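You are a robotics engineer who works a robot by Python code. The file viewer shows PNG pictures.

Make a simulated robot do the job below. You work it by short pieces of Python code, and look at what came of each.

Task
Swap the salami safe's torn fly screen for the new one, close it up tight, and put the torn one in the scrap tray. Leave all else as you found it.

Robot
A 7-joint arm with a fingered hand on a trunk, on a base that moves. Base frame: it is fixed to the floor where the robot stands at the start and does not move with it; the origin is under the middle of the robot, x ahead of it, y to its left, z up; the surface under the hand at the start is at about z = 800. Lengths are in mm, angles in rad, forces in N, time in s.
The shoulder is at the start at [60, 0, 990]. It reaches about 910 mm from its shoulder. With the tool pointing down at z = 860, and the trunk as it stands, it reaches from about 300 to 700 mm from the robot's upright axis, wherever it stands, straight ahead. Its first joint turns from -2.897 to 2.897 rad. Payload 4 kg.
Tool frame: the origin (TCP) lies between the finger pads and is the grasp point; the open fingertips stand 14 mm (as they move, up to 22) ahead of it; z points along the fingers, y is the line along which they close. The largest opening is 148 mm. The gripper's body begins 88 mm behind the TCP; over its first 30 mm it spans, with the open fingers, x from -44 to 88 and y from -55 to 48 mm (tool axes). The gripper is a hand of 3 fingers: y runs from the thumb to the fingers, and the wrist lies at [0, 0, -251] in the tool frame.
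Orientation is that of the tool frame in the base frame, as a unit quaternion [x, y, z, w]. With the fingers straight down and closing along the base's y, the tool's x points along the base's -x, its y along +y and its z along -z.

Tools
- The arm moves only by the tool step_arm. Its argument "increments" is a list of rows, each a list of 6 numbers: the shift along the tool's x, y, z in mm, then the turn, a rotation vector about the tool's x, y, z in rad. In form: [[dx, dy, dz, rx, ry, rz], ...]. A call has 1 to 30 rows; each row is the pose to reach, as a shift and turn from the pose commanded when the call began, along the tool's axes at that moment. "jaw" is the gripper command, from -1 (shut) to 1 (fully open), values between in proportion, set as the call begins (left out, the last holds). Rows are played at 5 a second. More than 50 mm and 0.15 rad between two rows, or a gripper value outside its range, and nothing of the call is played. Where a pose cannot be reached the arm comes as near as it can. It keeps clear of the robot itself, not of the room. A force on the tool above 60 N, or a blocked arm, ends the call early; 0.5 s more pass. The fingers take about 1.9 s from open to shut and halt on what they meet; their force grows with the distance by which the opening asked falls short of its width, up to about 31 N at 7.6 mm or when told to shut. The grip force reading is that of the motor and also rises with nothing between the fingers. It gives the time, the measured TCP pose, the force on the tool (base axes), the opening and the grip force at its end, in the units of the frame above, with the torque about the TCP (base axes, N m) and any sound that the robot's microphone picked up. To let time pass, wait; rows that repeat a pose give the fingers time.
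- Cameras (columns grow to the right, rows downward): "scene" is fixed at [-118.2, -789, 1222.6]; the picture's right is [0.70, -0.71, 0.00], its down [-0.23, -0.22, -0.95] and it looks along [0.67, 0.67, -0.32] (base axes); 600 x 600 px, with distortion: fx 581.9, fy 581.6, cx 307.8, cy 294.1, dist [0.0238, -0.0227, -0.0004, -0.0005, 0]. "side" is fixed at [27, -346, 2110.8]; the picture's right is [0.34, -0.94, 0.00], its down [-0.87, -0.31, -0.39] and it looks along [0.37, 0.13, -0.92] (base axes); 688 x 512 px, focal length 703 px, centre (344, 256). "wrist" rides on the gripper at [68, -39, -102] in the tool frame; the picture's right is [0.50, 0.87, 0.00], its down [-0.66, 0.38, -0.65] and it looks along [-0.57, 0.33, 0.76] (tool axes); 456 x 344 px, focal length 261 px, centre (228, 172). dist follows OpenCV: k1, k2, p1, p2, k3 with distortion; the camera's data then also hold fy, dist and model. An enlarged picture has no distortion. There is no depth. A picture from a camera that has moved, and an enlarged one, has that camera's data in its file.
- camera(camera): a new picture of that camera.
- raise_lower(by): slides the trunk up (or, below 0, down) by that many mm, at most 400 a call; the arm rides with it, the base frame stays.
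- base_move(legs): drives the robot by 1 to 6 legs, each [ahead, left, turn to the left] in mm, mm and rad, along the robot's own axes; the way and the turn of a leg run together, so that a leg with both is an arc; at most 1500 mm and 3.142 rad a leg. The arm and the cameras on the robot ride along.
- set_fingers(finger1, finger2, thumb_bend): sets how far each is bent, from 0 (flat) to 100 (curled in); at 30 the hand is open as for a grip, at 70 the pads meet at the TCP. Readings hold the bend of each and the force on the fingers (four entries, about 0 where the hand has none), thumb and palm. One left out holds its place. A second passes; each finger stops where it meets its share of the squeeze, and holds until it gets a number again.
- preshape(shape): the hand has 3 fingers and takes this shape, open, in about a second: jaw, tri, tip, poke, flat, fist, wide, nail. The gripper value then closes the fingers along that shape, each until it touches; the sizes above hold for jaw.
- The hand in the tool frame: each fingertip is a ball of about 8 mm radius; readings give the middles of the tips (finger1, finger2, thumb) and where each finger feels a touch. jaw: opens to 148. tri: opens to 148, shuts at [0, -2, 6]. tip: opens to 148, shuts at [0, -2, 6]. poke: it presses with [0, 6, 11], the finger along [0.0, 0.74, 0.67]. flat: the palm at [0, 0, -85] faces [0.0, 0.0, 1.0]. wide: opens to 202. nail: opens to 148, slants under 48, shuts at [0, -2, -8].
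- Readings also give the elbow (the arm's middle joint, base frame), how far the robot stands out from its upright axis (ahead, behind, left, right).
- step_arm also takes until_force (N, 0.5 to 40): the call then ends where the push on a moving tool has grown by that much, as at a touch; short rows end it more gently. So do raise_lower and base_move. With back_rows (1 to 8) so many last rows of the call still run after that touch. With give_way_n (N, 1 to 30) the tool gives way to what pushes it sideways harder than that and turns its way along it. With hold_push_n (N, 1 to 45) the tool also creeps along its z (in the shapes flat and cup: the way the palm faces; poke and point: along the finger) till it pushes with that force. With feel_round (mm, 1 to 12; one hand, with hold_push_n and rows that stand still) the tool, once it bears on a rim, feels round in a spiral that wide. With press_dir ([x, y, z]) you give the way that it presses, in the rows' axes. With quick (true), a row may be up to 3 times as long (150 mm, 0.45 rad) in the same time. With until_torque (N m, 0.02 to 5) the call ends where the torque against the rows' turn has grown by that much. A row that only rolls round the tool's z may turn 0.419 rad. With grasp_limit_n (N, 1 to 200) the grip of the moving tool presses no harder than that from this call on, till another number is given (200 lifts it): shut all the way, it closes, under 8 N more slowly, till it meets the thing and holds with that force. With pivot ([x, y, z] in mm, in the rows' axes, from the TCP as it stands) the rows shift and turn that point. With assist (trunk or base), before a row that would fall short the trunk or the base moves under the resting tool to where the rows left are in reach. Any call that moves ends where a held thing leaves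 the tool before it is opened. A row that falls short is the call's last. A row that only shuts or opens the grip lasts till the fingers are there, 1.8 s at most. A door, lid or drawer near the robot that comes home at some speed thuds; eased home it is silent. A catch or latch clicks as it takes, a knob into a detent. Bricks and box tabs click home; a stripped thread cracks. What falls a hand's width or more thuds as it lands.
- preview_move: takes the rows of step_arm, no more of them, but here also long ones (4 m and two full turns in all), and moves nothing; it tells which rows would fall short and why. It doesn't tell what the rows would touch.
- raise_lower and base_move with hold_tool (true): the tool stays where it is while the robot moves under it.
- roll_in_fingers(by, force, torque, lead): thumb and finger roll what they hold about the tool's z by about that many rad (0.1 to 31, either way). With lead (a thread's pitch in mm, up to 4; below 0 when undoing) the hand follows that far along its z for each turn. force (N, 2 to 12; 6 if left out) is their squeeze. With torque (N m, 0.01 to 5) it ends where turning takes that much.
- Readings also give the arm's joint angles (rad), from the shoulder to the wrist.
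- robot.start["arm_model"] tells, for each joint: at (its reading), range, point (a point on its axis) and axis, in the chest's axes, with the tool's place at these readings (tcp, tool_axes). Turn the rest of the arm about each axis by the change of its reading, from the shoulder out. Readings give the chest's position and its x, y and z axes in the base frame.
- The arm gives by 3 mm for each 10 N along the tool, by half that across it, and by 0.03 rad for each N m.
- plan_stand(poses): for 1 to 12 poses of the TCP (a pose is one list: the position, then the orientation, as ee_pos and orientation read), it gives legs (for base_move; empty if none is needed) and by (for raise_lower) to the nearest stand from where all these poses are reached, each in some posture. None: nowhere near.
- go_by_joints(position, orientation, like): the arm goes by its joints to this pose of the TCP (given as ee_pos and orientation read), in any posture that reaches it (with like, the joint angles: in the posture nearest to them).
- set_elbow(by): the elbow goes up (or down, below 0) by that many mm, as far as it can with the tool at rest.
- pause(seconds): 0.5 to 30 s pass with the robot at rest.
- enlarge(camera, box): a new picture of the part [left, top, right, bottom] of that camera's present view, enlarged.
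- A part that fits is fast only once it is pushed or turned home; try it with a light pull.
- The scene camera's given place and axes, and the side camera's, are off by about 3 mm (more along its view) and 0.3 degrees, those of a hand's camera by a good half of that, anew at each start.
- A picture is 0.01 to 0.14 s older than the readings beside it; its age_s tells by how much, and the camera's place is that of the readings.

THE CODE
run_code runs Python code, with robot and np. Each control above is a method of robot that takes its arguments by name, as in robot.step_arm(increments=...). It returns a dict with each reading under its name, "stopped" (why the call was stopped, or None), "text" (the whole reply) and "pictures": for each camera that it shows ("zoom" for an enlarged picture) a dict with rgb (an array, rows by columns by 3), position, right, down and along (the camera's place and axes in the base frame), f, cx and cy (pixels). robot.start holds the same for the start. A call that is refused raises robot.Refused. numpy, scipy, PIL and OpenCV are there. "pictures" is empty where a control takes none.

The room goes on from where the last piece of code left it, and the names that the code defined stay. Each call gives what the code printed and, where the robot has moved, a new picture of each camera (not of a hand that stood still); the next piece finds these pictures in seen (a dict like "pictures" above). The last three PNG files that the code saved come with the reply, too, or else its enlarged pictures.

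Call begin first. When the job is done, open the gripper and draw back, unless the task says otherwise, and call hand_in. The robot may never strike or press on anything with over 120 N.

Request:
begin()

```text
The code runs in /workdir/runs/start0.
time: 0.0
ee_pos: [447.0, 10.4, 1137.0]
orientation: [0.0, 1.0, 0.0, 0.0]
wrist_force: [0.1, 0.2, -0.5]
wrist_torque: [-0.02, -0.05, 0.04]
width: 147.8
grasp_force: 0.0
shape: jaw
bend: [30.0, 30.0, 30.0]
finger forces: [0.1, 0.0, 0.0, 0.0, 0.0, 0.0]
fingertips: [[70.7, 41.2, 6.1], [-71.4, 40.8, 6.7], [-0.2, -82.0, 5.5]]
joint angles: [0.003, 0.099, 0.031, 1.375, -0.003, 1.665, -1.545]
elbow: [131.7, 2.0, 1320.3]
trunk travel left (down, up): [-425.0, 165.0]
robot x, y, heading: [-5.4, -3.2, 0.002]
stands out: [531.0, 285.0, 305.0, 261.0]
chest position: [-1.0, -0.5, 988.8]
chest axes: [[1.0, 0.0, 0.0], [0.0, 1.0, -0.0001], [0.0, 0.0001, 1.0]]
at 0 s; pictures: scene, wrist, side
```

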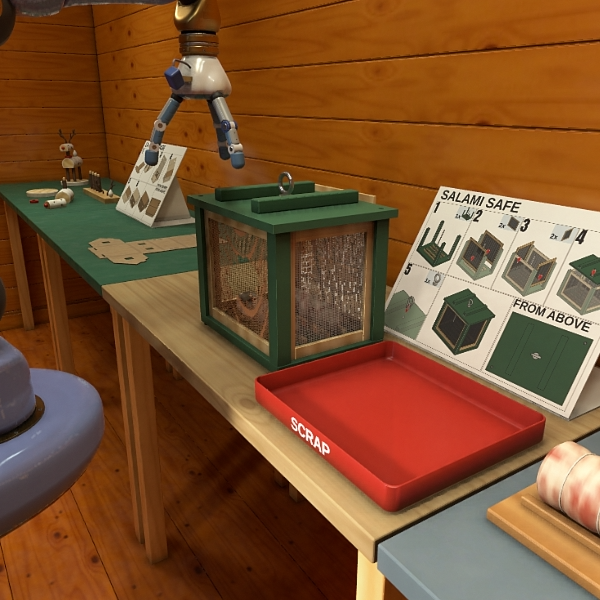

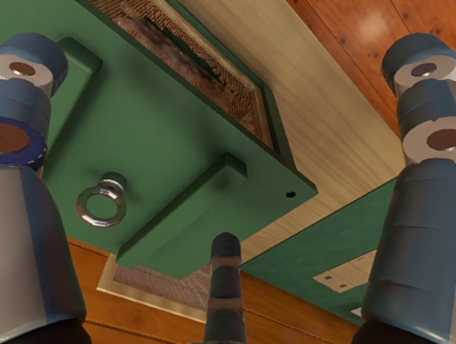

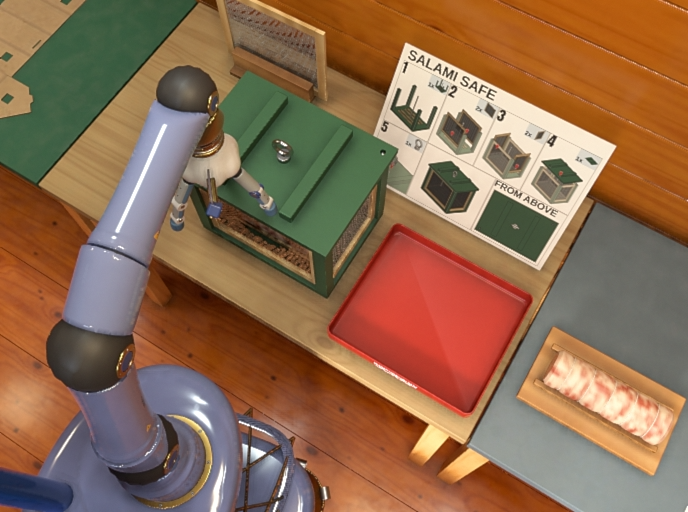

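```python
from PIL import Image
def sv(p,n):
    Image.fromarray(np.asarray(p['rgb']).astype('uint8')).save(n)
r=robot.enlarge(camera='scene',box=[380,180,600,420]); sv(r['pictures']['zoom'],'a.png')
r=robot.enlarge(camera='side',box=[370,35,620,275]); sv(r['pictures']['zoom'],'b.png')
r=robot.enlarge(camera='scene',box=[180,160,410,390]); sv(r['pictures']['zoom'],'c.png')
print(r['text'])
print(robot.start.keys())
print(robot.start['arm_model'])
```

```text
2.61 times; it has an f, cx and cy of its own
dict_keys(['stopped', 'text', 'time', 'ee_pos', 'orientation', 'wrist_force', 'wrist_torque', 'width', 'grasp_force', 'shape', 'bend', 'finger forces', 'fingertips', 'joint angles', 'elbow', 'trunk travel left (down, up)', 'robot x, y, heading', 'stands out', 'chest position', 'chest axes', 'pictures', 'arm_model'])
{'at': [0.00349, 0.09983, 0.03107, 1.37602, -0.00314, 1.66574, -1.54374], 'range': [[-2.86234, 2.86234], [-1.46608, 2.05949], [-2.56563, 2.56563], [0.03491, 2.56563], [-2.86234, 2.86234], [-2.00713, 2.00713], [-3.00197, 3.00197]], 'point': [[60.0, -0.1, -161.7], [60.0, -0.1, 0.2], [70.0, -0.1, 100.7], [129.8, 0.8, 331.5], [229.3, 3.4, 377.7], [448.2, 9.3, 398.5], [448.2, 9.3, 328.5]], 'axis': [[0.0, 0.0001, -1.0], [0.0036, 1.0, 0.0001], [0.0996, -0.0004, 0.995], [-0.0273, 0.9996, 0.0032], [0.9951, 0.0269, 0.0949], [-0.027, 0.9996, 0.0], [0.0, 0.0, -1.0]], 'slides': [False, False, False, False, False, False, False], 'tcp': [448.2, 9.3, 147.8], 'tool_axes': [[-1.0, 0.0, 0.0], [0.0, 1.0, 0.0], [0.0, 0.0, -1.0]]}
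at 0 s; pictures: a.png, b.png, c.png
```

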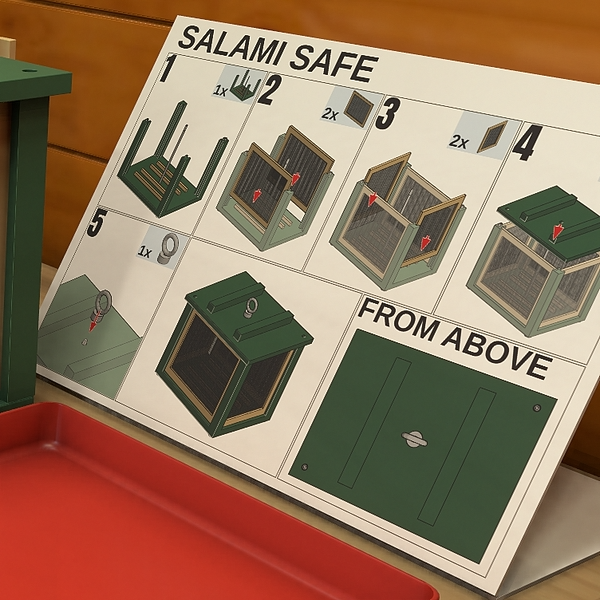

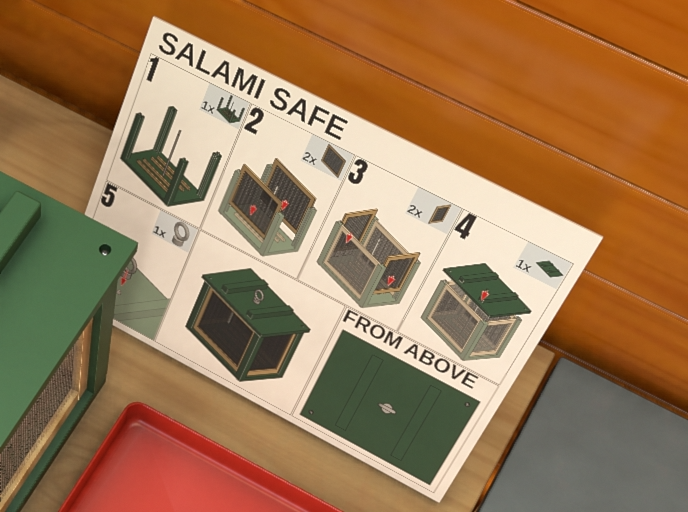

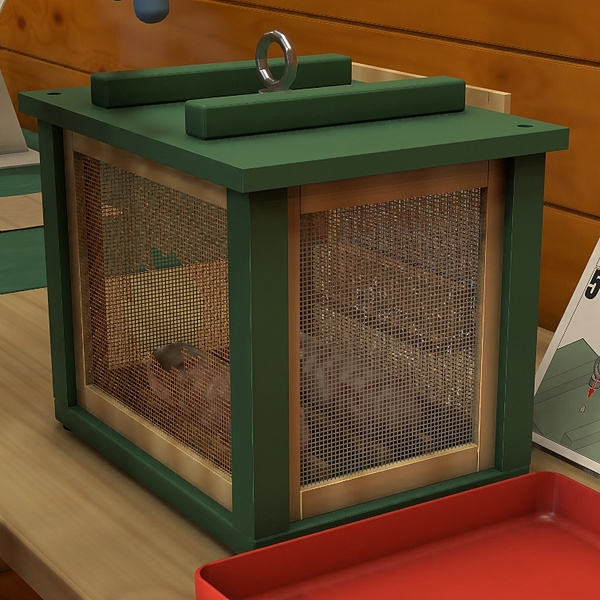

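```python
r=robot.enlarge(camera='side',box=[180,60,410,300]); sv(r['pictures']['zoom'],'a.png')
r=robot.enlarge(camera='side',box=[200,0,350,120]); sv(r['pictures']['zoom'],'b.png')
r=robot.enlarge(camera='side',box=[195,190,335,300]); sv(r['pictures']['zoom'],'c.png')
print({k:v for k,v in r['pictures']['zoom'].items() if k!='rgb'})
for c in robot.start['pictures']: print(c,{k:v for k,v in robot.start['pictures'][c].items() if k!='rgb'})
```

```text
{'position': array([  27. , -346. , 2110.8]), 'right': array([ 0.3397, -0.9405,  0.    ]), 'down': array([-0.8666, -0.313 , -0.3887]), 'along': array([ 0.3656,  0.1321, -0.9214]), 'f': 3273.8, 'cx': 711.7, 'cy': 307.2, 'age_s': 0.052}
scene {'position': array([-118.2, -789. , 1222.6]), 'right': array([ 0.7025, -0.7117,  0.    ]), 'down': array([-0.2273, -0.2244, -0.9476]), 'along': array([ 0.6744,  0.6657, -0.3194]), 'f': 581.9, 'cx': 307.8, 'cy': 294.1, 'fy': 581.6, 'dist': array([ 0.0238, -0.0227, -0.0004, -0.0005,  0.    ]), 'model': 'radial', 'age_s': 0.05}
wrist {'position': array([ 380.7,  -29.1, 1239.9]), 'right': array([-4.997e-01,  8.662e-01, -2.000e-04]), 'down': array([0.6556, 0.3783, 0.6536]), 'along': array([ 0.5661,  0.3264, -0.7569]), 'f': 261.4, 'cx': 228.0, 'cy': 172.0, 'age_s': 0.036}
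side {'position': array([  27. , -346. , 2110.8]), 'right': array([ 0.3397, -0.9405,  0.    ]), 'down': array([-0.8666, -0.313 , -0.3887]), 'along': array([ 0.3656,  0.1321, -0.9214]), 'f': 703.4, 'cx': 344.0, 'cy': 256.0, 'age_s': 0.052}
at 0 s; pictures: a.png, b.png, c.png
```

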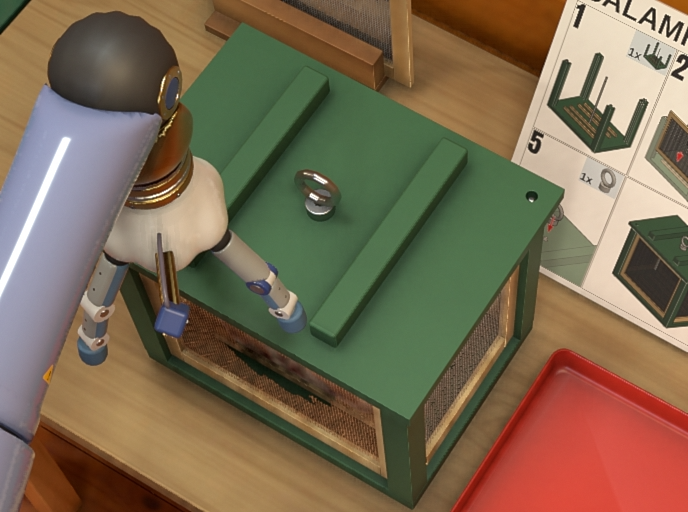

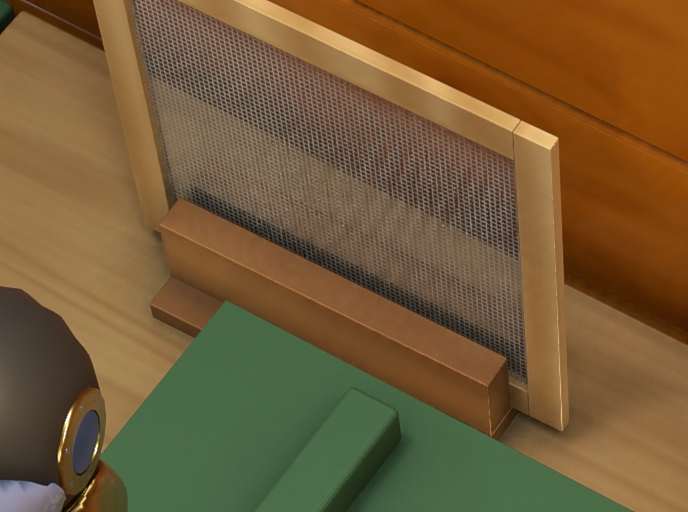

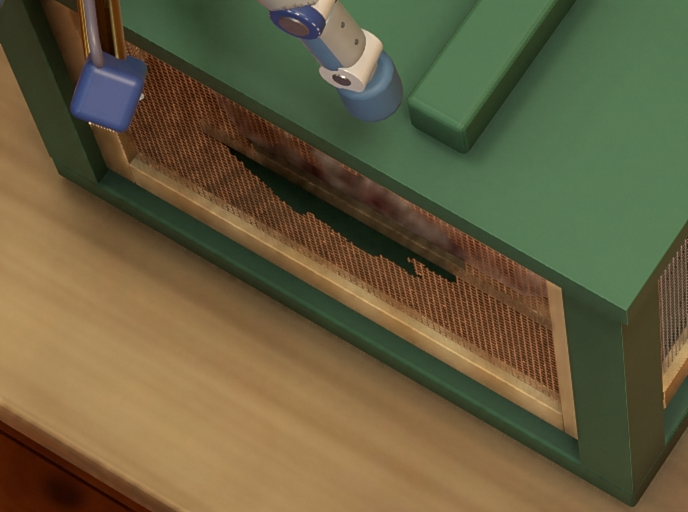

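```python
r=robot.enlarge(camera='scene',box=[385,200,505,320]); sv(r['pictures']['zoom'],'a.png')
r=robot.enlarge(camera='scene',box=[490,210,600,320]); sv(r['pictures']['zoom'],'b.png')
r=robot.enlarge(camera='scene',box=[240,150,340,250]); sv(r['pictures']['zoom'],'c.png')
```

```text
at 0 s; pictures: a.png, b.png, c.png
```

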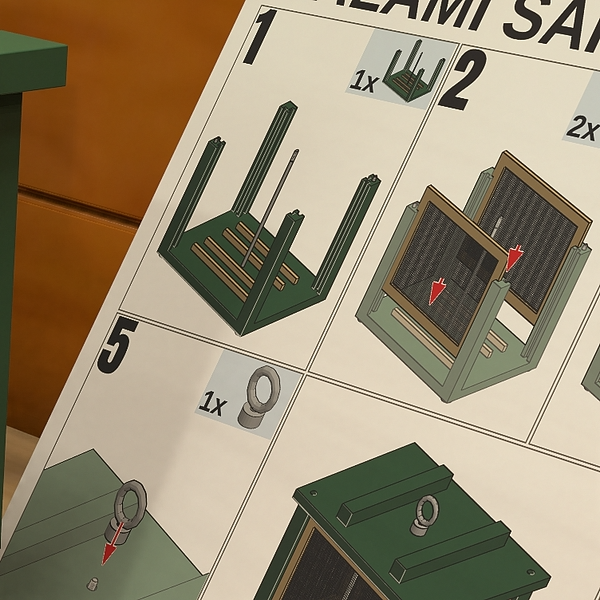

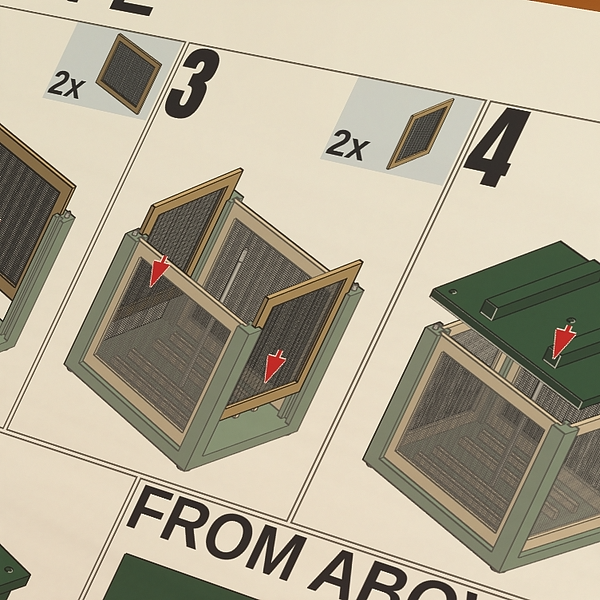

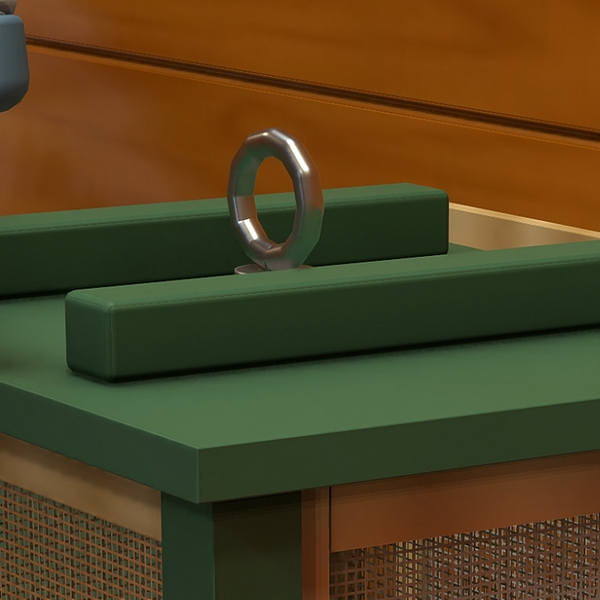

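```python
import cv2
from scipy.spatial.transform import Rotation as Rot
np.set_printoptions(precision=2,suppress=True,linewidth=160)
def ray(p,u,v):
    if 'dist' in p and p.get('dist') is not None:
        K=np.array([[p['f'],0,p['cx']],[0,p.get('fy',p['f']),p['cy']],[0,0,1.]])
        x,y=cv2.undistortPoints(np.array([[[u,v]]],float),K,np.array(p['dist'],float))[0,0]
    else:
        x,y=(u-p['cx'])/p['f'],(v-p['cy'])/p['f']
    d=x*np.array(p['right'])+y*np.array(p['down'])+np.array(p['along'])
    return np.array(p['position'],float),d/np.linalg.norm(d)
def tri(*obs):
    A=np.zeros((3,3));b=np.zeros(3);rs=[]
    for p,u,v in obs:
        o,d=ray(p,u,v);M=np.eye(3)-np.outer(d,d);A+=M;b+=M@o;rs.append((o,M))
    X=np.linalg.solve(A,b)
    return X,[round(float(np.linalg.norm(M@(X-o))),1) for o,M in rs]
def onz(p,u,v,z):
    o,d=ray(p,u,v);return o+d*(z-o[2])/d[2]
def onplane(p,u,v,P0,n):
    o,d=ray(p,u,v);n=np.array(n,float);return o+d*((np.array(P0)-o)@n)/(d@n)
def proj(p,X):
    q=np.array(X,float)-np.array(p['position'])
    x,y,z=q@np.array(p['right']),q@np.array(p['down']),q@np.array(p['along'])
    x/=z;y/=z
    if p.get('dist') is not None:
        k1,k2,p1,p2,k3=p['dist'];r2=x*x+y*y;s=1+k1*r2+k2*r2*r2+k3*r2**3
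        x,y=x*s+2*p1*x*y+p2*(r2+2*x*x),y*s+p1*(r2+2*y*y)+2*p2*x*y
    return np.array([p['cx']+p['f']*x,p['cy']+p.get('fy',p['f'])*y])
def zoom(c,box,n=None):
    p=robot.enlarge(camera=c,box=[int(b) for b in box])['pictures']['zoom']
    if n: sv(p,n)
    return p
S1=zoom('scene',[180,160,410,390]); D1=zoom('side',[180,60,410,300]); D2=zoom('side',[200,0,350,120]); D3=zoom('side',[195,190,335,300]); S2=zoom('scene',[240,150,340,250])
print('FR top',tri((S1,244,170),(D1,410,417)))
print('BR top',tri((S1,569,127),(D1,564,190)))
print('hole BR',tri((S1,525,126),(D1,531,196)))
print('FR foot',tri((S1,254,548),(D1,415,507)))
print('FL foot',tri((S1,56,418),(D1,150,357)))
print('ring ctr',tri((S2,276,198),(D1,318,187)))
print('new screen top R',tri((S1,508,94),(D2,556,142)))
print('batten R front',tri((S1,206,106),(D1,333,334)), tri((S1,465,81),(D1,467,149)))
for nm,uv in dict(BL=(243,23),FR=(410,417),BR=(564,190),bat1a=(306,66),bat1b=(329,77),bat2a=(445,137),bat2b=(467,149)).items():
    print(nm,onz(D1,*uv,1018))
```

```text
FR top (array([ 440.88, -165.79, 1046.52]), [1.0, 1.0])
BR top (array([ 674.97, -215.22, 1046.34]), [2.3, 2.3])
hole BR (array([ 660.5 , -191.27, 1045.86]), [2.1, 2.1])
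FR foot (array([ 449.6 , -160.39,  808.82]), [0.2, 0.2])
FL foot (array([511.47, 135.36, 796.53]), [0.8, 0.8])
ring ctr (array([ 590.26,  -33.4 , 1079.93]), [1.7, 1.7])
new screen top R (array([ 891.79,    4.5 , 1018.25]), [2.0, 2.0])
batten R front (array([ 478.06,  -89.9 , 1068.75]), [1.9, 1.9]) (array([ 672.08, -130.81, 1067.16]), [1.9, 1.9])
BL [ 757.17  112.07 1018.  ]
FR [ 451.16 -160.38 1018.  ]
BR [ 690.41 -210.04 1018.  ]
bat1a [ 733.46   42.14 1018.  ]
bat1b [ 729.54   18.89 1018.  ]
bat2a [ 705.87  -97.55 1018.  ]
bat2b [ 700.89 -119.36 1018.  ]
at 0 s; pictures: 013_zoom.png, 014_zoom.png, 015_zoom.png
```

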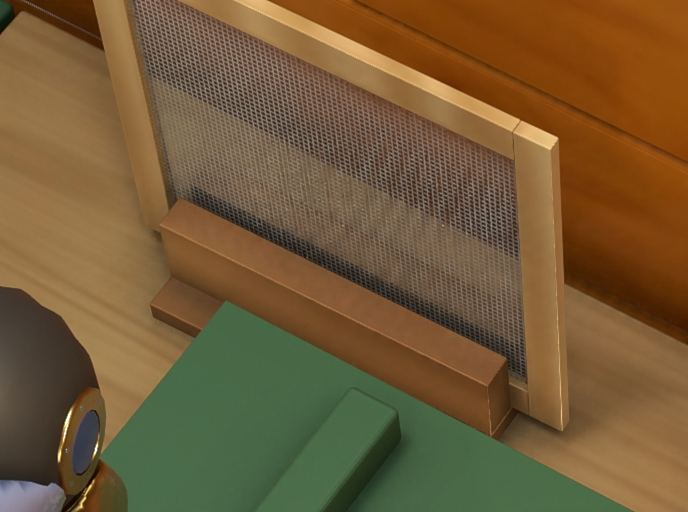

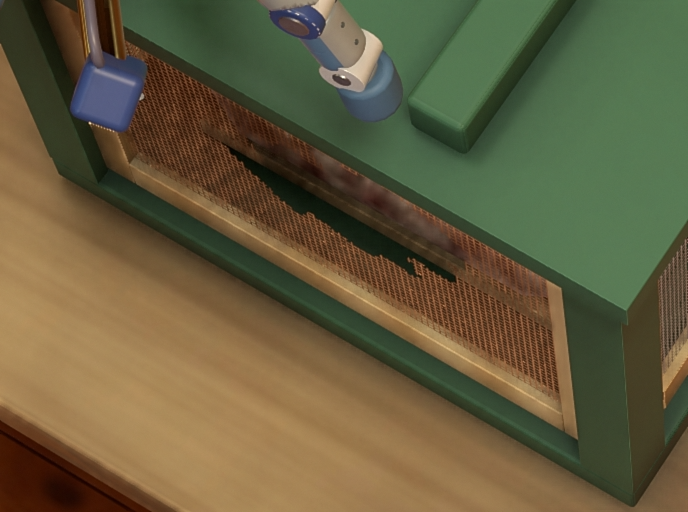

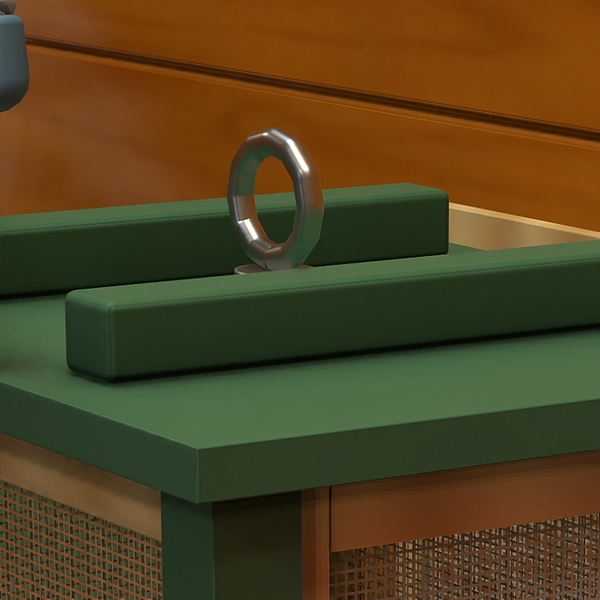

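```python
def ortho(p,z,x0,x1,y0,y1,s,n,grid=100):
    xs=np.arange(x1,x0,-1/s);ys=np.arange(y1,y0,-1/s)
    X,Y=np.meshgrid(xs,ys,indexing='ij')
    Q=np.stack([X,Y,np.full_like(X,z)],-1)-np.array(p['position'])
    zz=Q@np.array(p['along']);u=(Q@np.array(p['right']))/zz*p['f']+p['cx'];v=(Q@np.array(p['down']))/zz*p['f']+p['cy']
    u[zz<=0]=-1
    im=cv2.remap(np.asarray(p['rgb']).astype('uint8'),u.astype('float32'),v.astype('float32'),cv2.INTER_CUBIC)
    im=np.ascontiguousarray(im)
    if grid:
        for gx in np.arange(np.ceil(x0/grid)*grid,x1,grid):
            r=int((x1-gx)*s);cv2.line(im,(0,r),(im.shape[1],r),(255,255,0),1);cv2.putText(im,str(int(gx)),(2,r-2),0,0.4,(255,255,255),1)
        for gy in np.arange(np.ceil(y0/grid)*grid,y1,grid):
            c=int((y1-gy)*s);cv2.line(im,(c,0),(c,im.shape[0]),(255,255,0),1);cv2.putText(im,str(int(gy)),(c+2,12),0,0.4,(255,255,255),1)
    Image.fromarray(im).save(n);return im
P0=robot.start['pictures']
ortho(P0['side'],800,200,1100,-900,800,0.7,'a.png')
for nm,uv in dict(BL=(243,23),FR=(410,417),BR=(564,190)).items():
    print(nm,onz(D1,*uv,1046.5))
for nm,uv in dict(bat1a=(306,66),bat1b=(329,77),bat2a=(445,137),bat2b=(467,149),b2c=(310,322),b2d=(333,334)).items():
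    print(nm,onz(D1,*uv,1068))
W0=P0['wrist']
Image.fromarray(np.asarray(W0['rgb']).astype('uint8')).resize((1368,1032),Image.LANCZOS).save('b.png')
```

```text
BL [ 738.13  100.12 1046.5 ]
FR [ 440.09 -165.22 1046.5 ]
BR [ 673.11 -213.58 1046.5 ]
bat1a [ 701.14   24.38 1068.  ]
bat1b [ 697.4     2.19 1068.  ]
bat2a [ 674.81 -108.91 1068.  ]
bat2b [ 670.05 -129.73 1068.  ]
b2c [ 480.35  -68.05 1068.  ]
b2d [ 476.78  -88.62 1068.  ]
at 0 s; pictures: a.png, b.png
```

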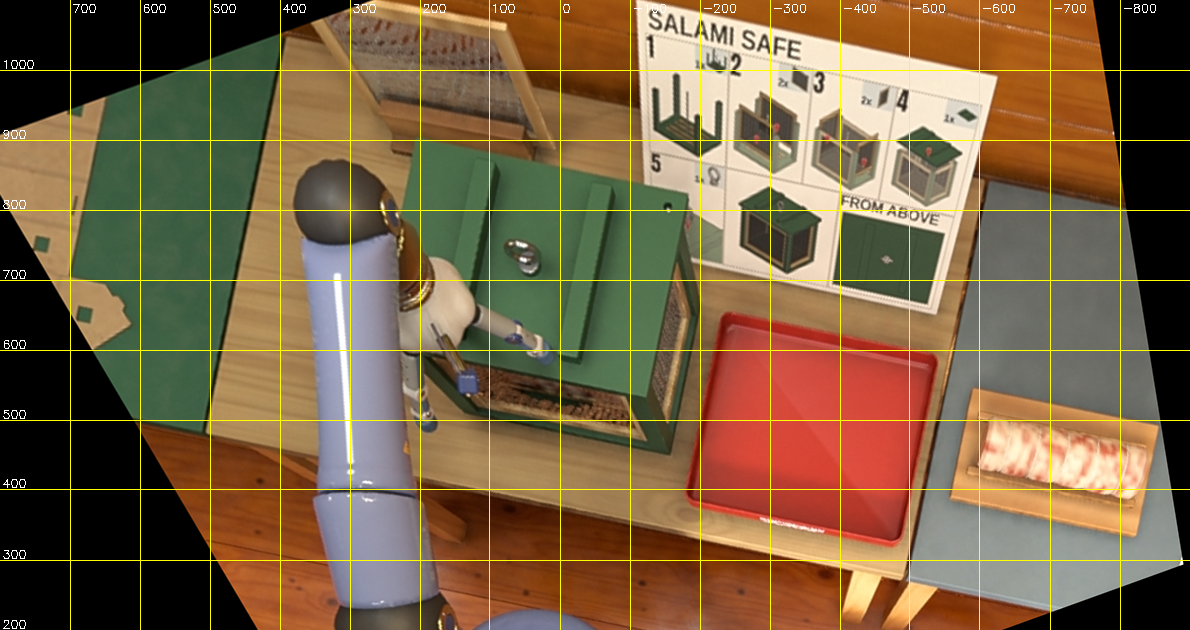

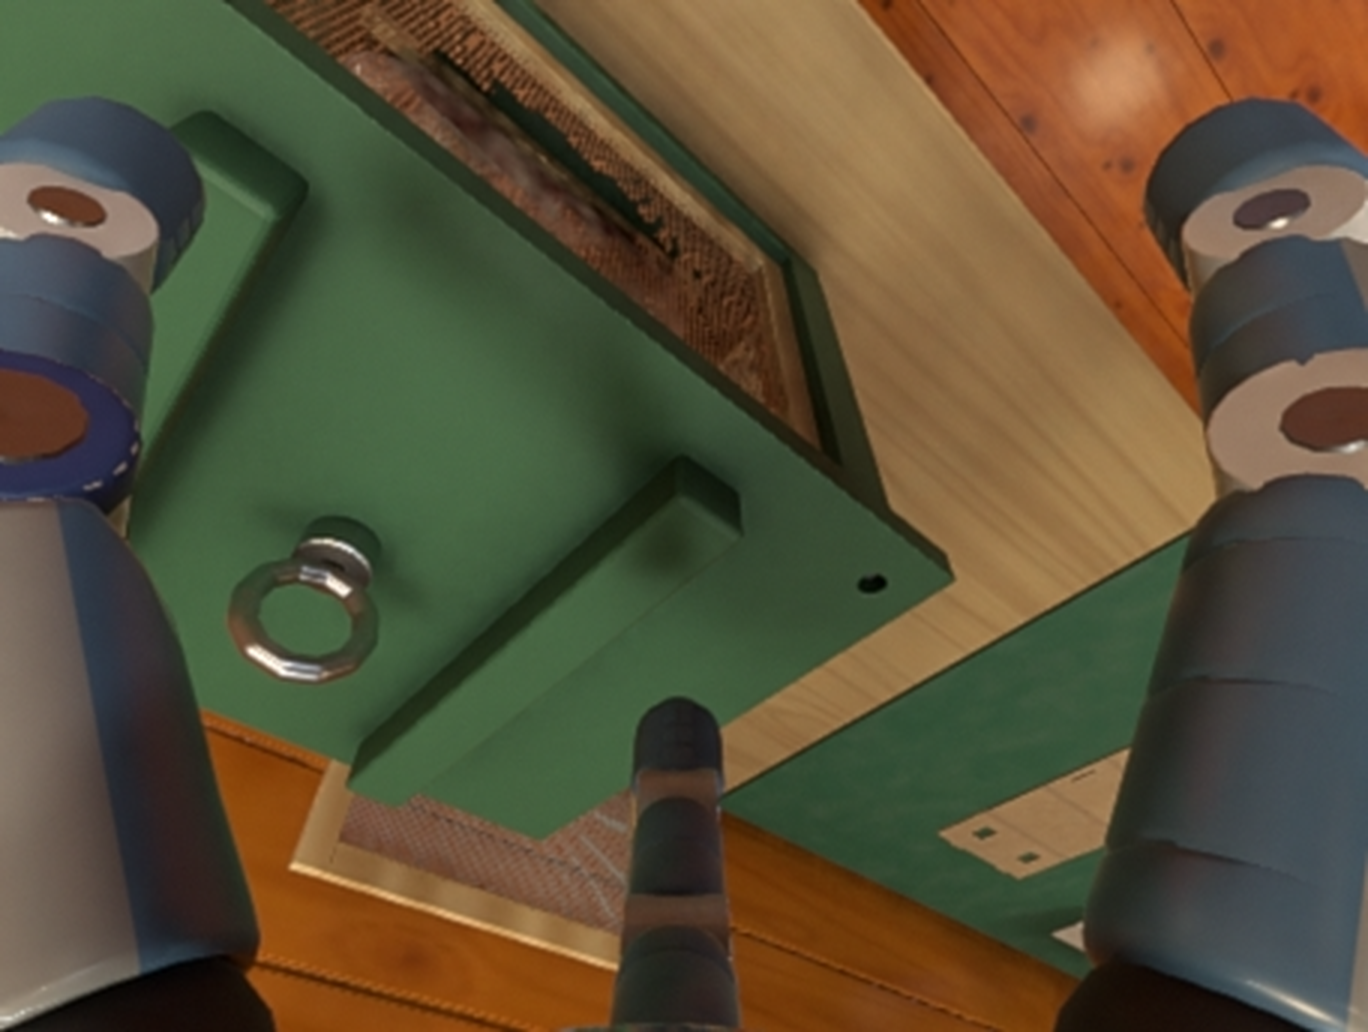

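```python
yaw=np.arctan2(-213.58+165.22,673.11-440.09); print(np.degrees(yaw), np.degrees(np.arctan2(100.12+213.58,738.13-673.11))-90)
C=np.array([589.1,-32.5,0]);U=np.array([np.cos(yaw),np.sin(yaw),0]);V=np.array([-np.sin(yaw),np.cos(yaw),0]);Z=np.array([0,0,1.])
def W(u,v,z): return C+u*U+v*V+z*Z
def L(X): X=np.array(X)-C; return np.array([X@U,X@V,X[2]])
def Rdown(a):
    # tool down; a = heading of tool's y measured from base +y (ccw)
    return Rot.from_euler('z',a)*Rot.from_quat([0,1,0,0])
def pose(p,R): return [float(x) for x in p]+[float(x) for x in R.as_quat()]
zoom('side',[0,270,400,512],'a.png'); zoom('scene',[0,250,350,600],'b.png')
for nm,ps in dict(ring=[pose(W(0,0,1090),Rdown(yaw)),pose(W(0,0,1200),Rdown(yaw))],
  lid=[pose(W(0,68,1057),Rdown(yaw)),pose(W(0,68,1150),Rdown(yaw)),pose(W(0,420,823),Rdown(yaw))],
  old=[pose(W(-100,0,1020),Rdown(yaw+np.pi/2)),pose(W(-100,0,1280),Rdown(yaw+np.pi/2))],
  new=[pose(W(289,233,1010),Rdown(yaw+np.pi/2)),pose(W(289,233,1100),Rdown(yaw+np.pi/2))]).items():
    print(nm,robot.plan_stand(poses=ps)['text'])
print(L(onz(P0['side'],40,185,800)),L(onz(P0['side'],467,443,800)),L(onz(P0['side'],197,3,800)))
for uv in [(397,224),(533,294),(468,414),(329,331)]: print('tray',L(onz(P0['side'],*uv,835)))
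```

```text
-11.724489332609743 -11.709781439949566
ring legs: [[150.0, 0.0, 0.0]]
by: 100.0
lid legs: [[150.0, 150.0, 0.0]]
by: 100.0
old legs: [[150.0, 0.0, 0.0]]
by: 100.0
new legs: [[300.0, 225.0, 0.0]]
by: 100.0
[-213.25  500.82  800.  ] [-212.88 -515.34  800.  ] [358.58 509.99 800.  ]
tray [  86.92 -193.32  835.  ]
tray [  94.71 -490.66  835.  ]
tray [-174.08 -490.65  835.  ]
tray [-173.6  -195.46  835.  ]
at 0 s; pictures: scene, wrist, side, a.png, b.png
```

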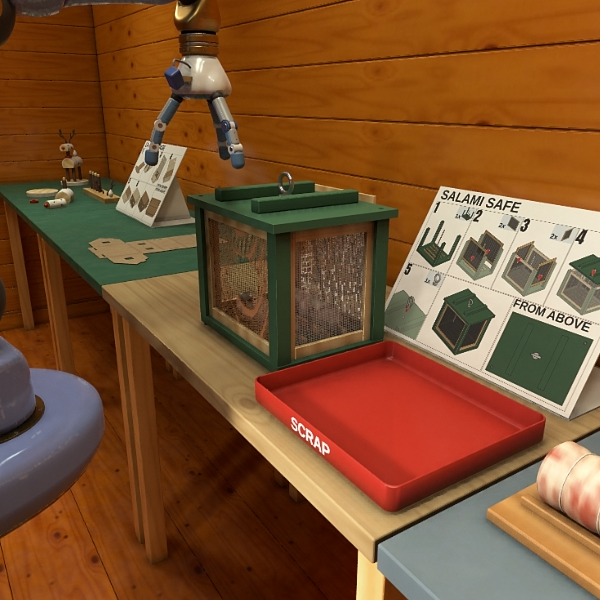

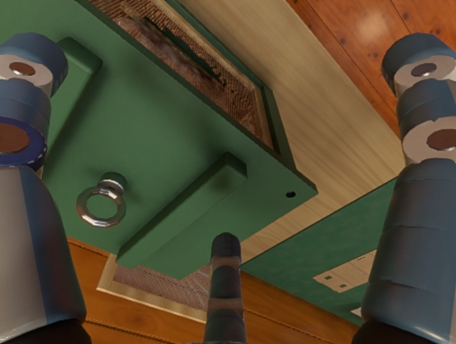

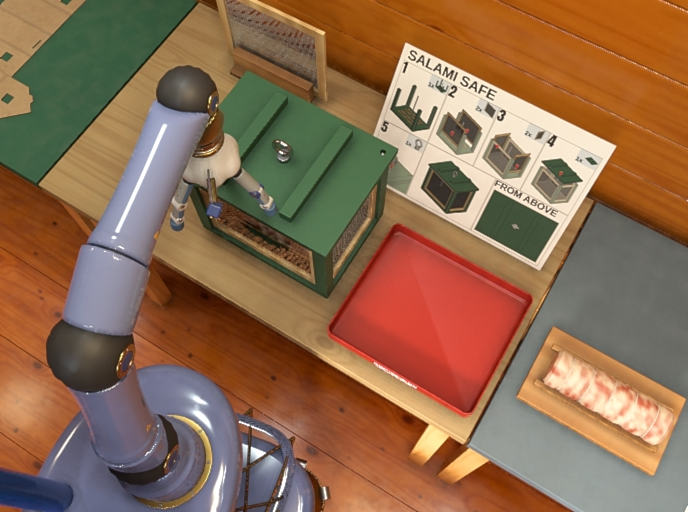

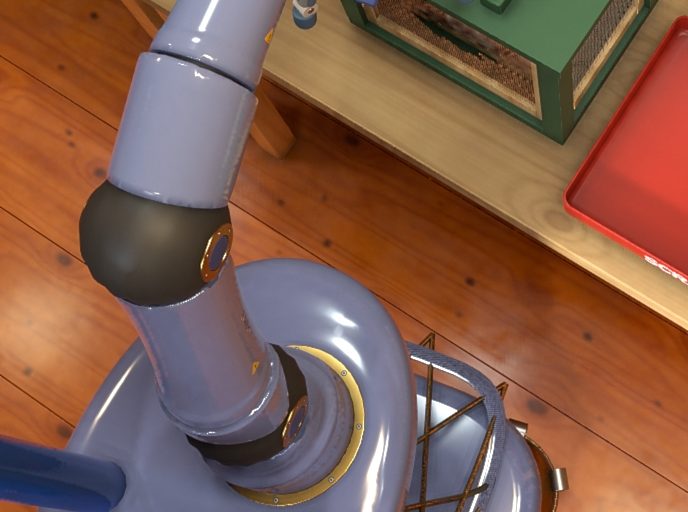

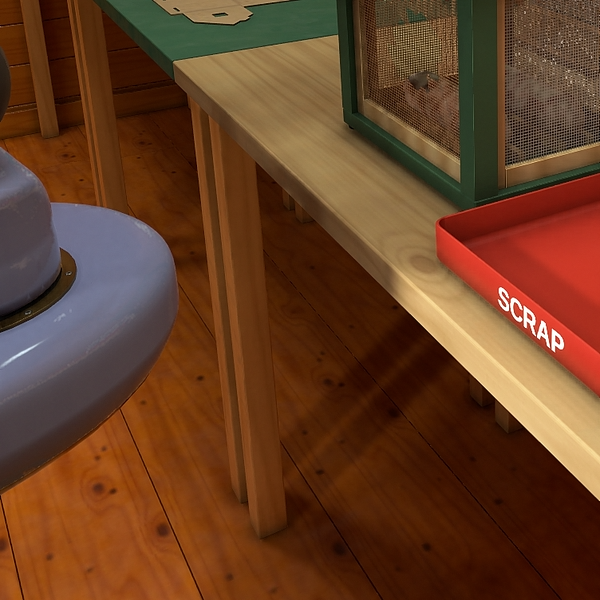

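```python
Da=zoom('side',[0,270,400,512]); Sb=zoom('scene',[0,250,350,600])
for z in [700,730,760,790,820]:
    print(z,[np.round(onz(Da,*uv,z)[:2]) for uv in [(362,420),(300,346),(280,504)]],'|',[np.round(onz(Sb,*uv,z)[:2]) for uv in [(76,275),(0,330)]])
    print('   rim',[np.round(onz(Da,*uv,z)[:2]) for uv in [(240,266),(300,260),(360,286),(400,335),(416,400),(408,500),(130,350),(70,440)]])
    print('   rim sc',[np.round(onz(Sb,*uv,z)[:2]) for uv in [(60,203),(130,217),(170,250),(179,290),(150,380),(60,452)]])
print(robot.preview_move(increments=[[-450,130,100,0,0,0]])['text'])
print(robot.preview_move(increments=[[-142,-42,47,0,0,0]])['text'])
```

```text
700 [array([ 97., -45.]), array([149.,  56.]), array([-15.,   3.])] | [array([204., 180.]), array([112., 129.])]
   rim [array([210., 163.]), array([241., 100.]), array([236.,  20.]), array([200., -47.]), array([138., -94.]), array([  37., -127.]), array([ 78., 239.]), array([-34., 254.])]
   rim sc [array([260., 362.]), array([301., 268.]), array([297., 161.]), array([264.,  77.]), array([175., -44.]), array([ 84., -83.])]
730 [array([ 96., -51.]), array([146.,  48.]), array([-14.,  -4.])] | [array([185., 124.]), array([99., 76.])]
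   rim [array([206., 153.]), array([236.,  90.]), array([232.,  12.]), array([196., -54.]), array([136., -99.]), array([  36., -132.]), array([ 77., 226.]), array([-32., 242.])]
   rim sc [array([238., 296.]), array([277., 207.]), array([273., 106.]), array([242.,  27.]), array([158., -87.]), array([  72., -123.])]
760 [array([ 94., -58.]), array([144.,  39.]), array([-13., -11.])] | [array([167.,  68.]), array([86., 23.])]
   rim [array([202., 142.]), array([232.,  81.]), array([228.,   4.]), array([192., -60.]), array([ 134., -104.]), array([  36., -137.]), array([ 76., 214.]), array([-31., 229.])]
   rim sc [array([216., 230.]), array([253., 146.]), array([249.,  52.]), array([220., -23.]), array([ 141., -130.]), array([  61., -164.])]
790 [array([ 93., -64.]), array([141.,  31.]), array([-12., -19.])] | [array([148.,  13.]), array([ 73., -29.])]
   rim [array([198., 131.]), array([227.,  71.]), array([223.,  -4.]), array([189., -66.]), array([ 131., -110.]), array([  36., -141.]), array([ 75., 202.]), array([-30., 216.])]
   rim sc [array([194., 164.]), array([229.,  86.]), array([225.,  -3.]), array([198., -72.]), array([ 125., -173.]), array([  49., -204.])]
820 [array([ 91., -70.]), array([139.,  22.]), array([-11., -26.])] | [array([130., -43.]), array([ 59., -82.])]
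   rim [array([194., 120.]), array([223.,  62.]), array([219., -11.]), array([185., -73.]), array([ 129., -115.]), array([  36., -146.]), array([ 74., 189.]), array([-29., 203.])]
   rim sc [array([173.,  98.]), array([205.,  25.]), array([201., -57.]), array([ 176., -122.]), array([ 108., -215.]), array([  38., -245.])]
would fall short: row 1 (row 1: joint 6 at its end (1 is at the shoulder); short by 300.0 mm and 0.0 rad; no clear posture reaches the last pose from here; it does with the base 300.0 mm ahead and 0.0 to the left and the trunk moved by 150.0; with assist the robot looks for a place from which the rows are in reach)
fingertips at the last pose, as now bent (base frame): [[827.0, 180.0, 1032.0], [969.0, 180.0, 1032.0], [898.0, 57.0, 1032.0]]
every row is in reach
fingertips at the last pose, as now bent (base frame): [[519.0, 8.0, 1085.0], [661.0, 8.0, 1085.0], [590.0, -115.0, 1085.0]]
at 0 s; pictures: scene, wrist, side, 023_zoom.png, 024_zoom.png
```

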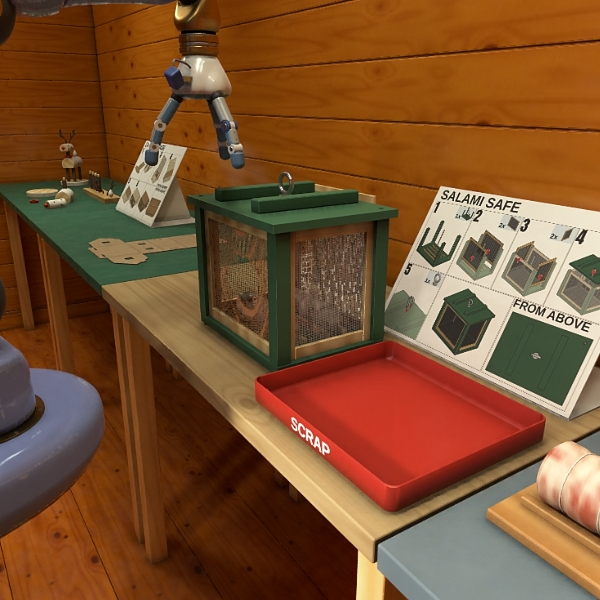

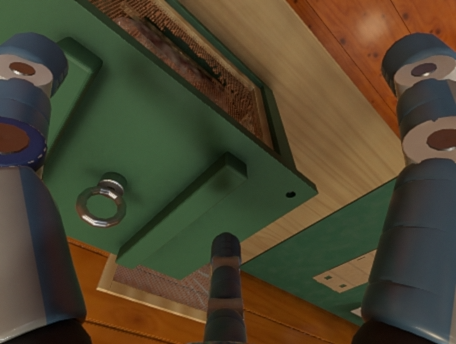

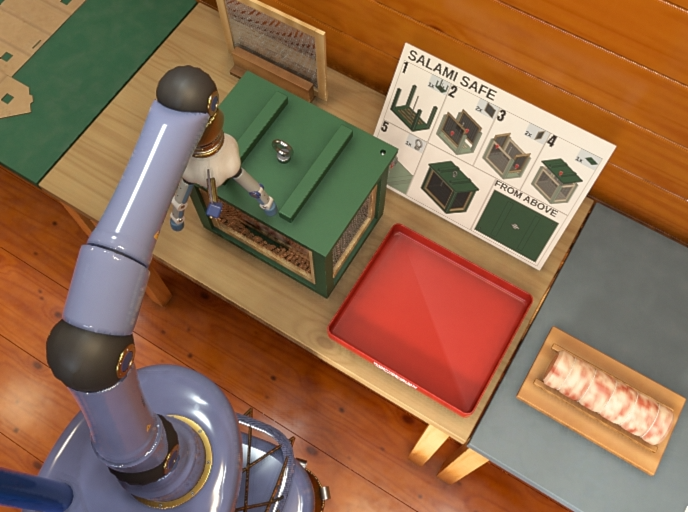

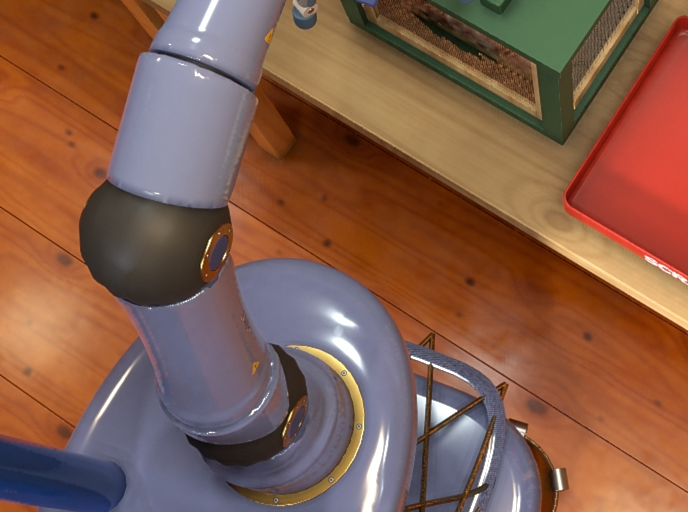

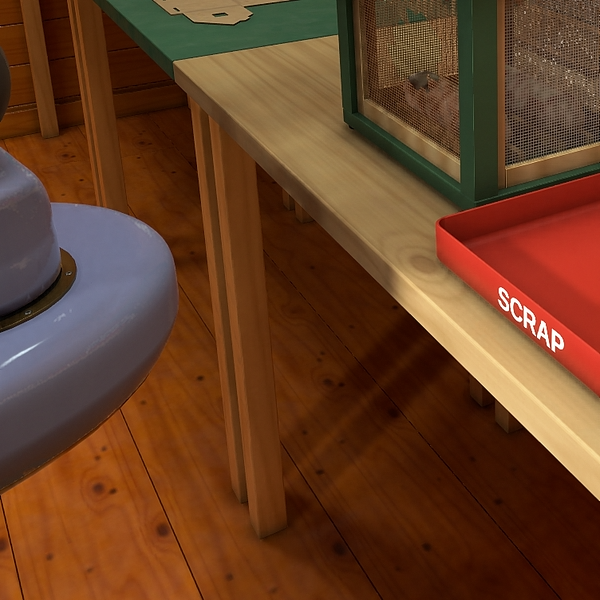

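```python
last=robot.start
def upd(r):
    global last
    if 'ee_pos' in r: last=r
    return r
def cur(): return np.array(last['ee_pos'],float),Rot.from_quat(last['orientation'])
def heading(R=None):
    R=R or cur()[1]; y=R.apply([0,1,0]); return np.arctan2(-y[0],y[1])
def st(r=None,tag=''):
    r=r or last
    p=np.array(r['ee_pos']);R=Rot.from_quat(r['orientation'])
    print(tag,'t',r['time'],'L',L(p),'hd %.1f'%np.degrees(heading(R)-yaw),'zax',R.apply([0,0,1])@np.array([U,V,Z]).T*1000,'F',np.array(r['wrist_force'])@np.array([U,V,Z]).T,'T',np.array(r['wrist_torque'])@np.array([U,V,Z]).T,'w',r['width'],'g',r['grasp_force'],'stop',r['stopped'])
def step(rows,**k):
    return upd(robot.step_arm(increments=[[float(x) for x in row] for row in rows],**k))
def rows_to(p,R,ds=30,da=0.12,p0=None,R0=None,rv=None):
    if p0 is None: p0,R0=cur()
    d=R0.inv().apply(np.array(p)-p0)
    if rv is None: rv=(R0.inv()*R).as_rotvec()
    n=int(max(1,np.ceil(np.linalg.norm(d)/ds),np.ceil(np.linalg.norm(rv)/da)))
    return [list(d*i/n)+list(rv*i/n) for i in range(1,n+1)]
def move(p,R=None,ds=30,da=0.12,fix=0,**k):
    if R is None: R=cur()[1]
    for it in range(8):
        rows=rows_to(p,R,ds,da)
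        r=step(rows[:30],**k)
        if r['stopped']: print('STOP',r['stopped']); return r
        if len(rows)<=30: break
    for i in range(fix):
        p0,R0=cur()
        if np.linalg.norm(p0-p)<0.4 and (R0.inv()*R).magnitude()<0.004: break
        r=step(rows_to(p,R,ds,da))
    return r
def rel(dL,ds=10,**k):
    # shift in safe axes, relative to the commanded pose
    p0,R0=cur(); d=dL[0]*U+dL[1]*V+dL[2]*Z
    r=step(rows_to(p0+d,R0,ds),**k)
    return r
r=upd(robot.raise_lower(by=150)); print(r['text'])
```

```text
time: 2.3
ee_pos: [448.4, 9.7, 1286.8]
orientation: [0.0, 1.0, 0.0, 0.0]
wrist_force: [-0.8, -0.4, 0.5]
wrist_torque: [0.0, -0.01, -0.02]
width: 147.8
grasp_force: 0.0
shape: jaw
bend: [30.0, 30.0, 30.0]
finger forces: [0.1, 0.0, 0.0, 0.0, 0.1, 0.1]
fingertips: [[70.7, 41.2, 6.1], [-71.4, 40.8, 6.7], [-0.2, -82.0, 5.5]]
joint angles: [0.003, 0.101, 0.031, 1.374, -0.003, 1.667, -1.543]
elbow: [129.2, 0.3, 1469.6]
trunk travel left (down, up): [-575.0, 15.0]
robot x, y, heading: [-5.4, -3.2, 0.002]
stands out: [531.0, 285.0, 305.0, 261.0]
chest position: [1.3, 0.8, 1138.8]
chest axes: [[1.0, 0.0, -0.0001], [0.0, 1.0, -0.0001], [0.0001, 0.0001, 1.0]]
at 2 s; pictures: scene, wrist, side
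```

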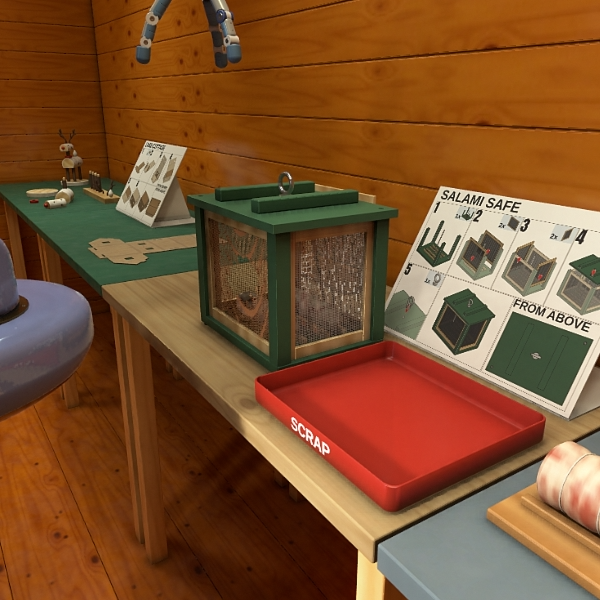

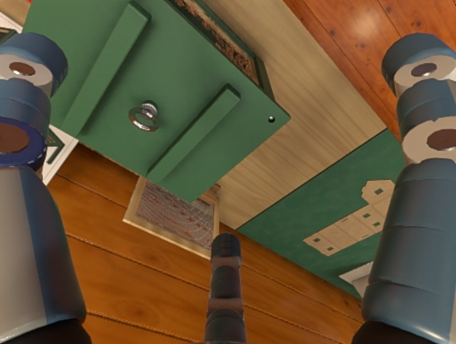

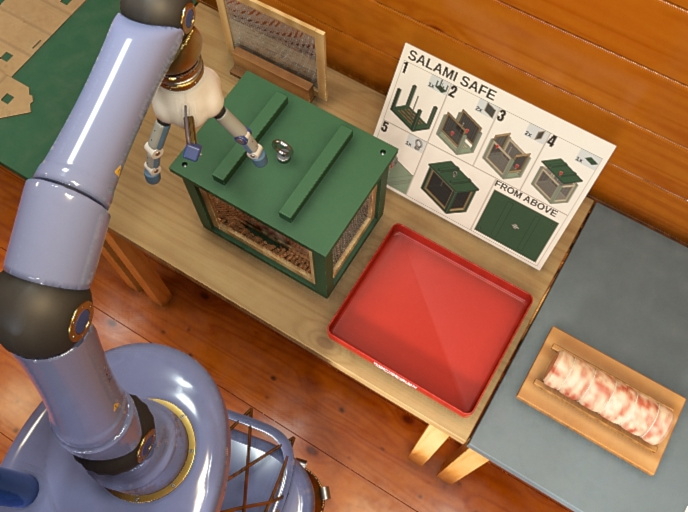

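```python
cmd=[np.array([448.2,9.3,1286.7]),Rot.from_quat([0,1,0,0])]
def step(rows,**k):
    rows=[[float(x) for x in row] for row in rows]
    r=upd(robot.step_arm(increments=rows,**k))
    if r['stopped'] or 'hold_push_n' in k or 'give_way_n' in k:
        cmd[0],cmd[1]=cur()
    else:
        row=np.array(rows[-1]); Rr=Rot.from_rotvec(row[3:]); d=row[:3]
        if 'pivot' in k:
            pv=np.array(k['pivot'],float); d=d+pv-Rr.apply(pv)
        cmd[0]=cmd[0]+cmd[1].apply(d); cmd[1]=cmd[1]*Rr
    return r
def resync(): cmd[0],cmd[1]=cur()
def rows_to(p,R,ds=30,da=0.12,rv=None):
    p0,R0=cmd
    d=R0.inv().apply(np.array(p)-p0)
    if rv is None: rv=(R0.inv()*R).as_rotvec()
    n=int(max(1,np.ceil(np.linalg.norm(d)/ds),np.ceil(np.linalg.norm(rv)/da)))
    return [list(d*i/n)+list(rv*i/n) for i in range(1,n+1)]
def move(p=None,R=None,ds=30,da=0.12,**k):
    if R is None: R=cmd[1]
    if p is None: p=cmd[0]
    p=np.array(p,float)
    for it in range(12):
        rows=rows_to(p,R,ds,da)
        r=step(rows[:30],**k)
        if r['stopped']: print('STOP',r['stopped']); return r
        if len(rows)<=30: break
    e=np.linalg.norm(cur()[0]-cmd[0])
    if e>4: print('WARN off by',cur()[0]-cmd[0], r['text'][:300])
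    return r
def rel(dL,ds=10,**k):
    return move(cmd[0]+dL[0]*U+dL[1]*V+dL[2]*Z,cmd[1],ds,**k)
def H(deg): return Rdown(yaw+np.radians(deg))
def cam(c,n=None,s=1):
    p=robot.camera(camera=c)['pictures'][c]
    if n:
        im=Image.fromarray(np.asarray(p['rgb']).astype('uint8'))
        im.resize((int(im.width*s),int(im.height*s)),Image.LANCZOS).save(n)
    return p
print('leg',L(onz(P0['scene'],153,563,0)),L(onz(P0['scene'],167,558,0)),L(onz(P0['side'],165,307,0)),L(onz(P0['side'],172,298,0)))
move([448,10,1287],Rdown(np.radians(-100)),da=0.15); st()
move([448,10,1287],Rdown(np.radians(-200)),da=0.15); st(); print(last['joint angles'])
Wb=cam('wrist','a.png',2)
```

```text
leg [-177.43  431.3     0.  ] [-138.6   427.44    0.  ] [-173.37  435.57    0.  ] [-137.64  434.93    0.  ]
 t 5.2 L [-146.89   13.43 1287.2 ] hd -88.4 zax [    1.24     1.57 -1000.  ] F [-0.25 -0.26  0.2 ] T [-0.05 -0.   -0.03] w 147.8 g 0.0 stop None
 t 7.9 L [-147.71   12.44 1289.  ] hd 171.4 zax [  -4.11    3.89 -999.98] F [ 0.43  0.4  -0.3 ] T [-0.01 -0.01 -0.02] w 147.8 g 0.0 stop None
[-0.148, 0.101, -0.141, 1.37, 0.017, 1.674, 1.934]
at 8 s; pictures: scene, wrist, side, a.png
```

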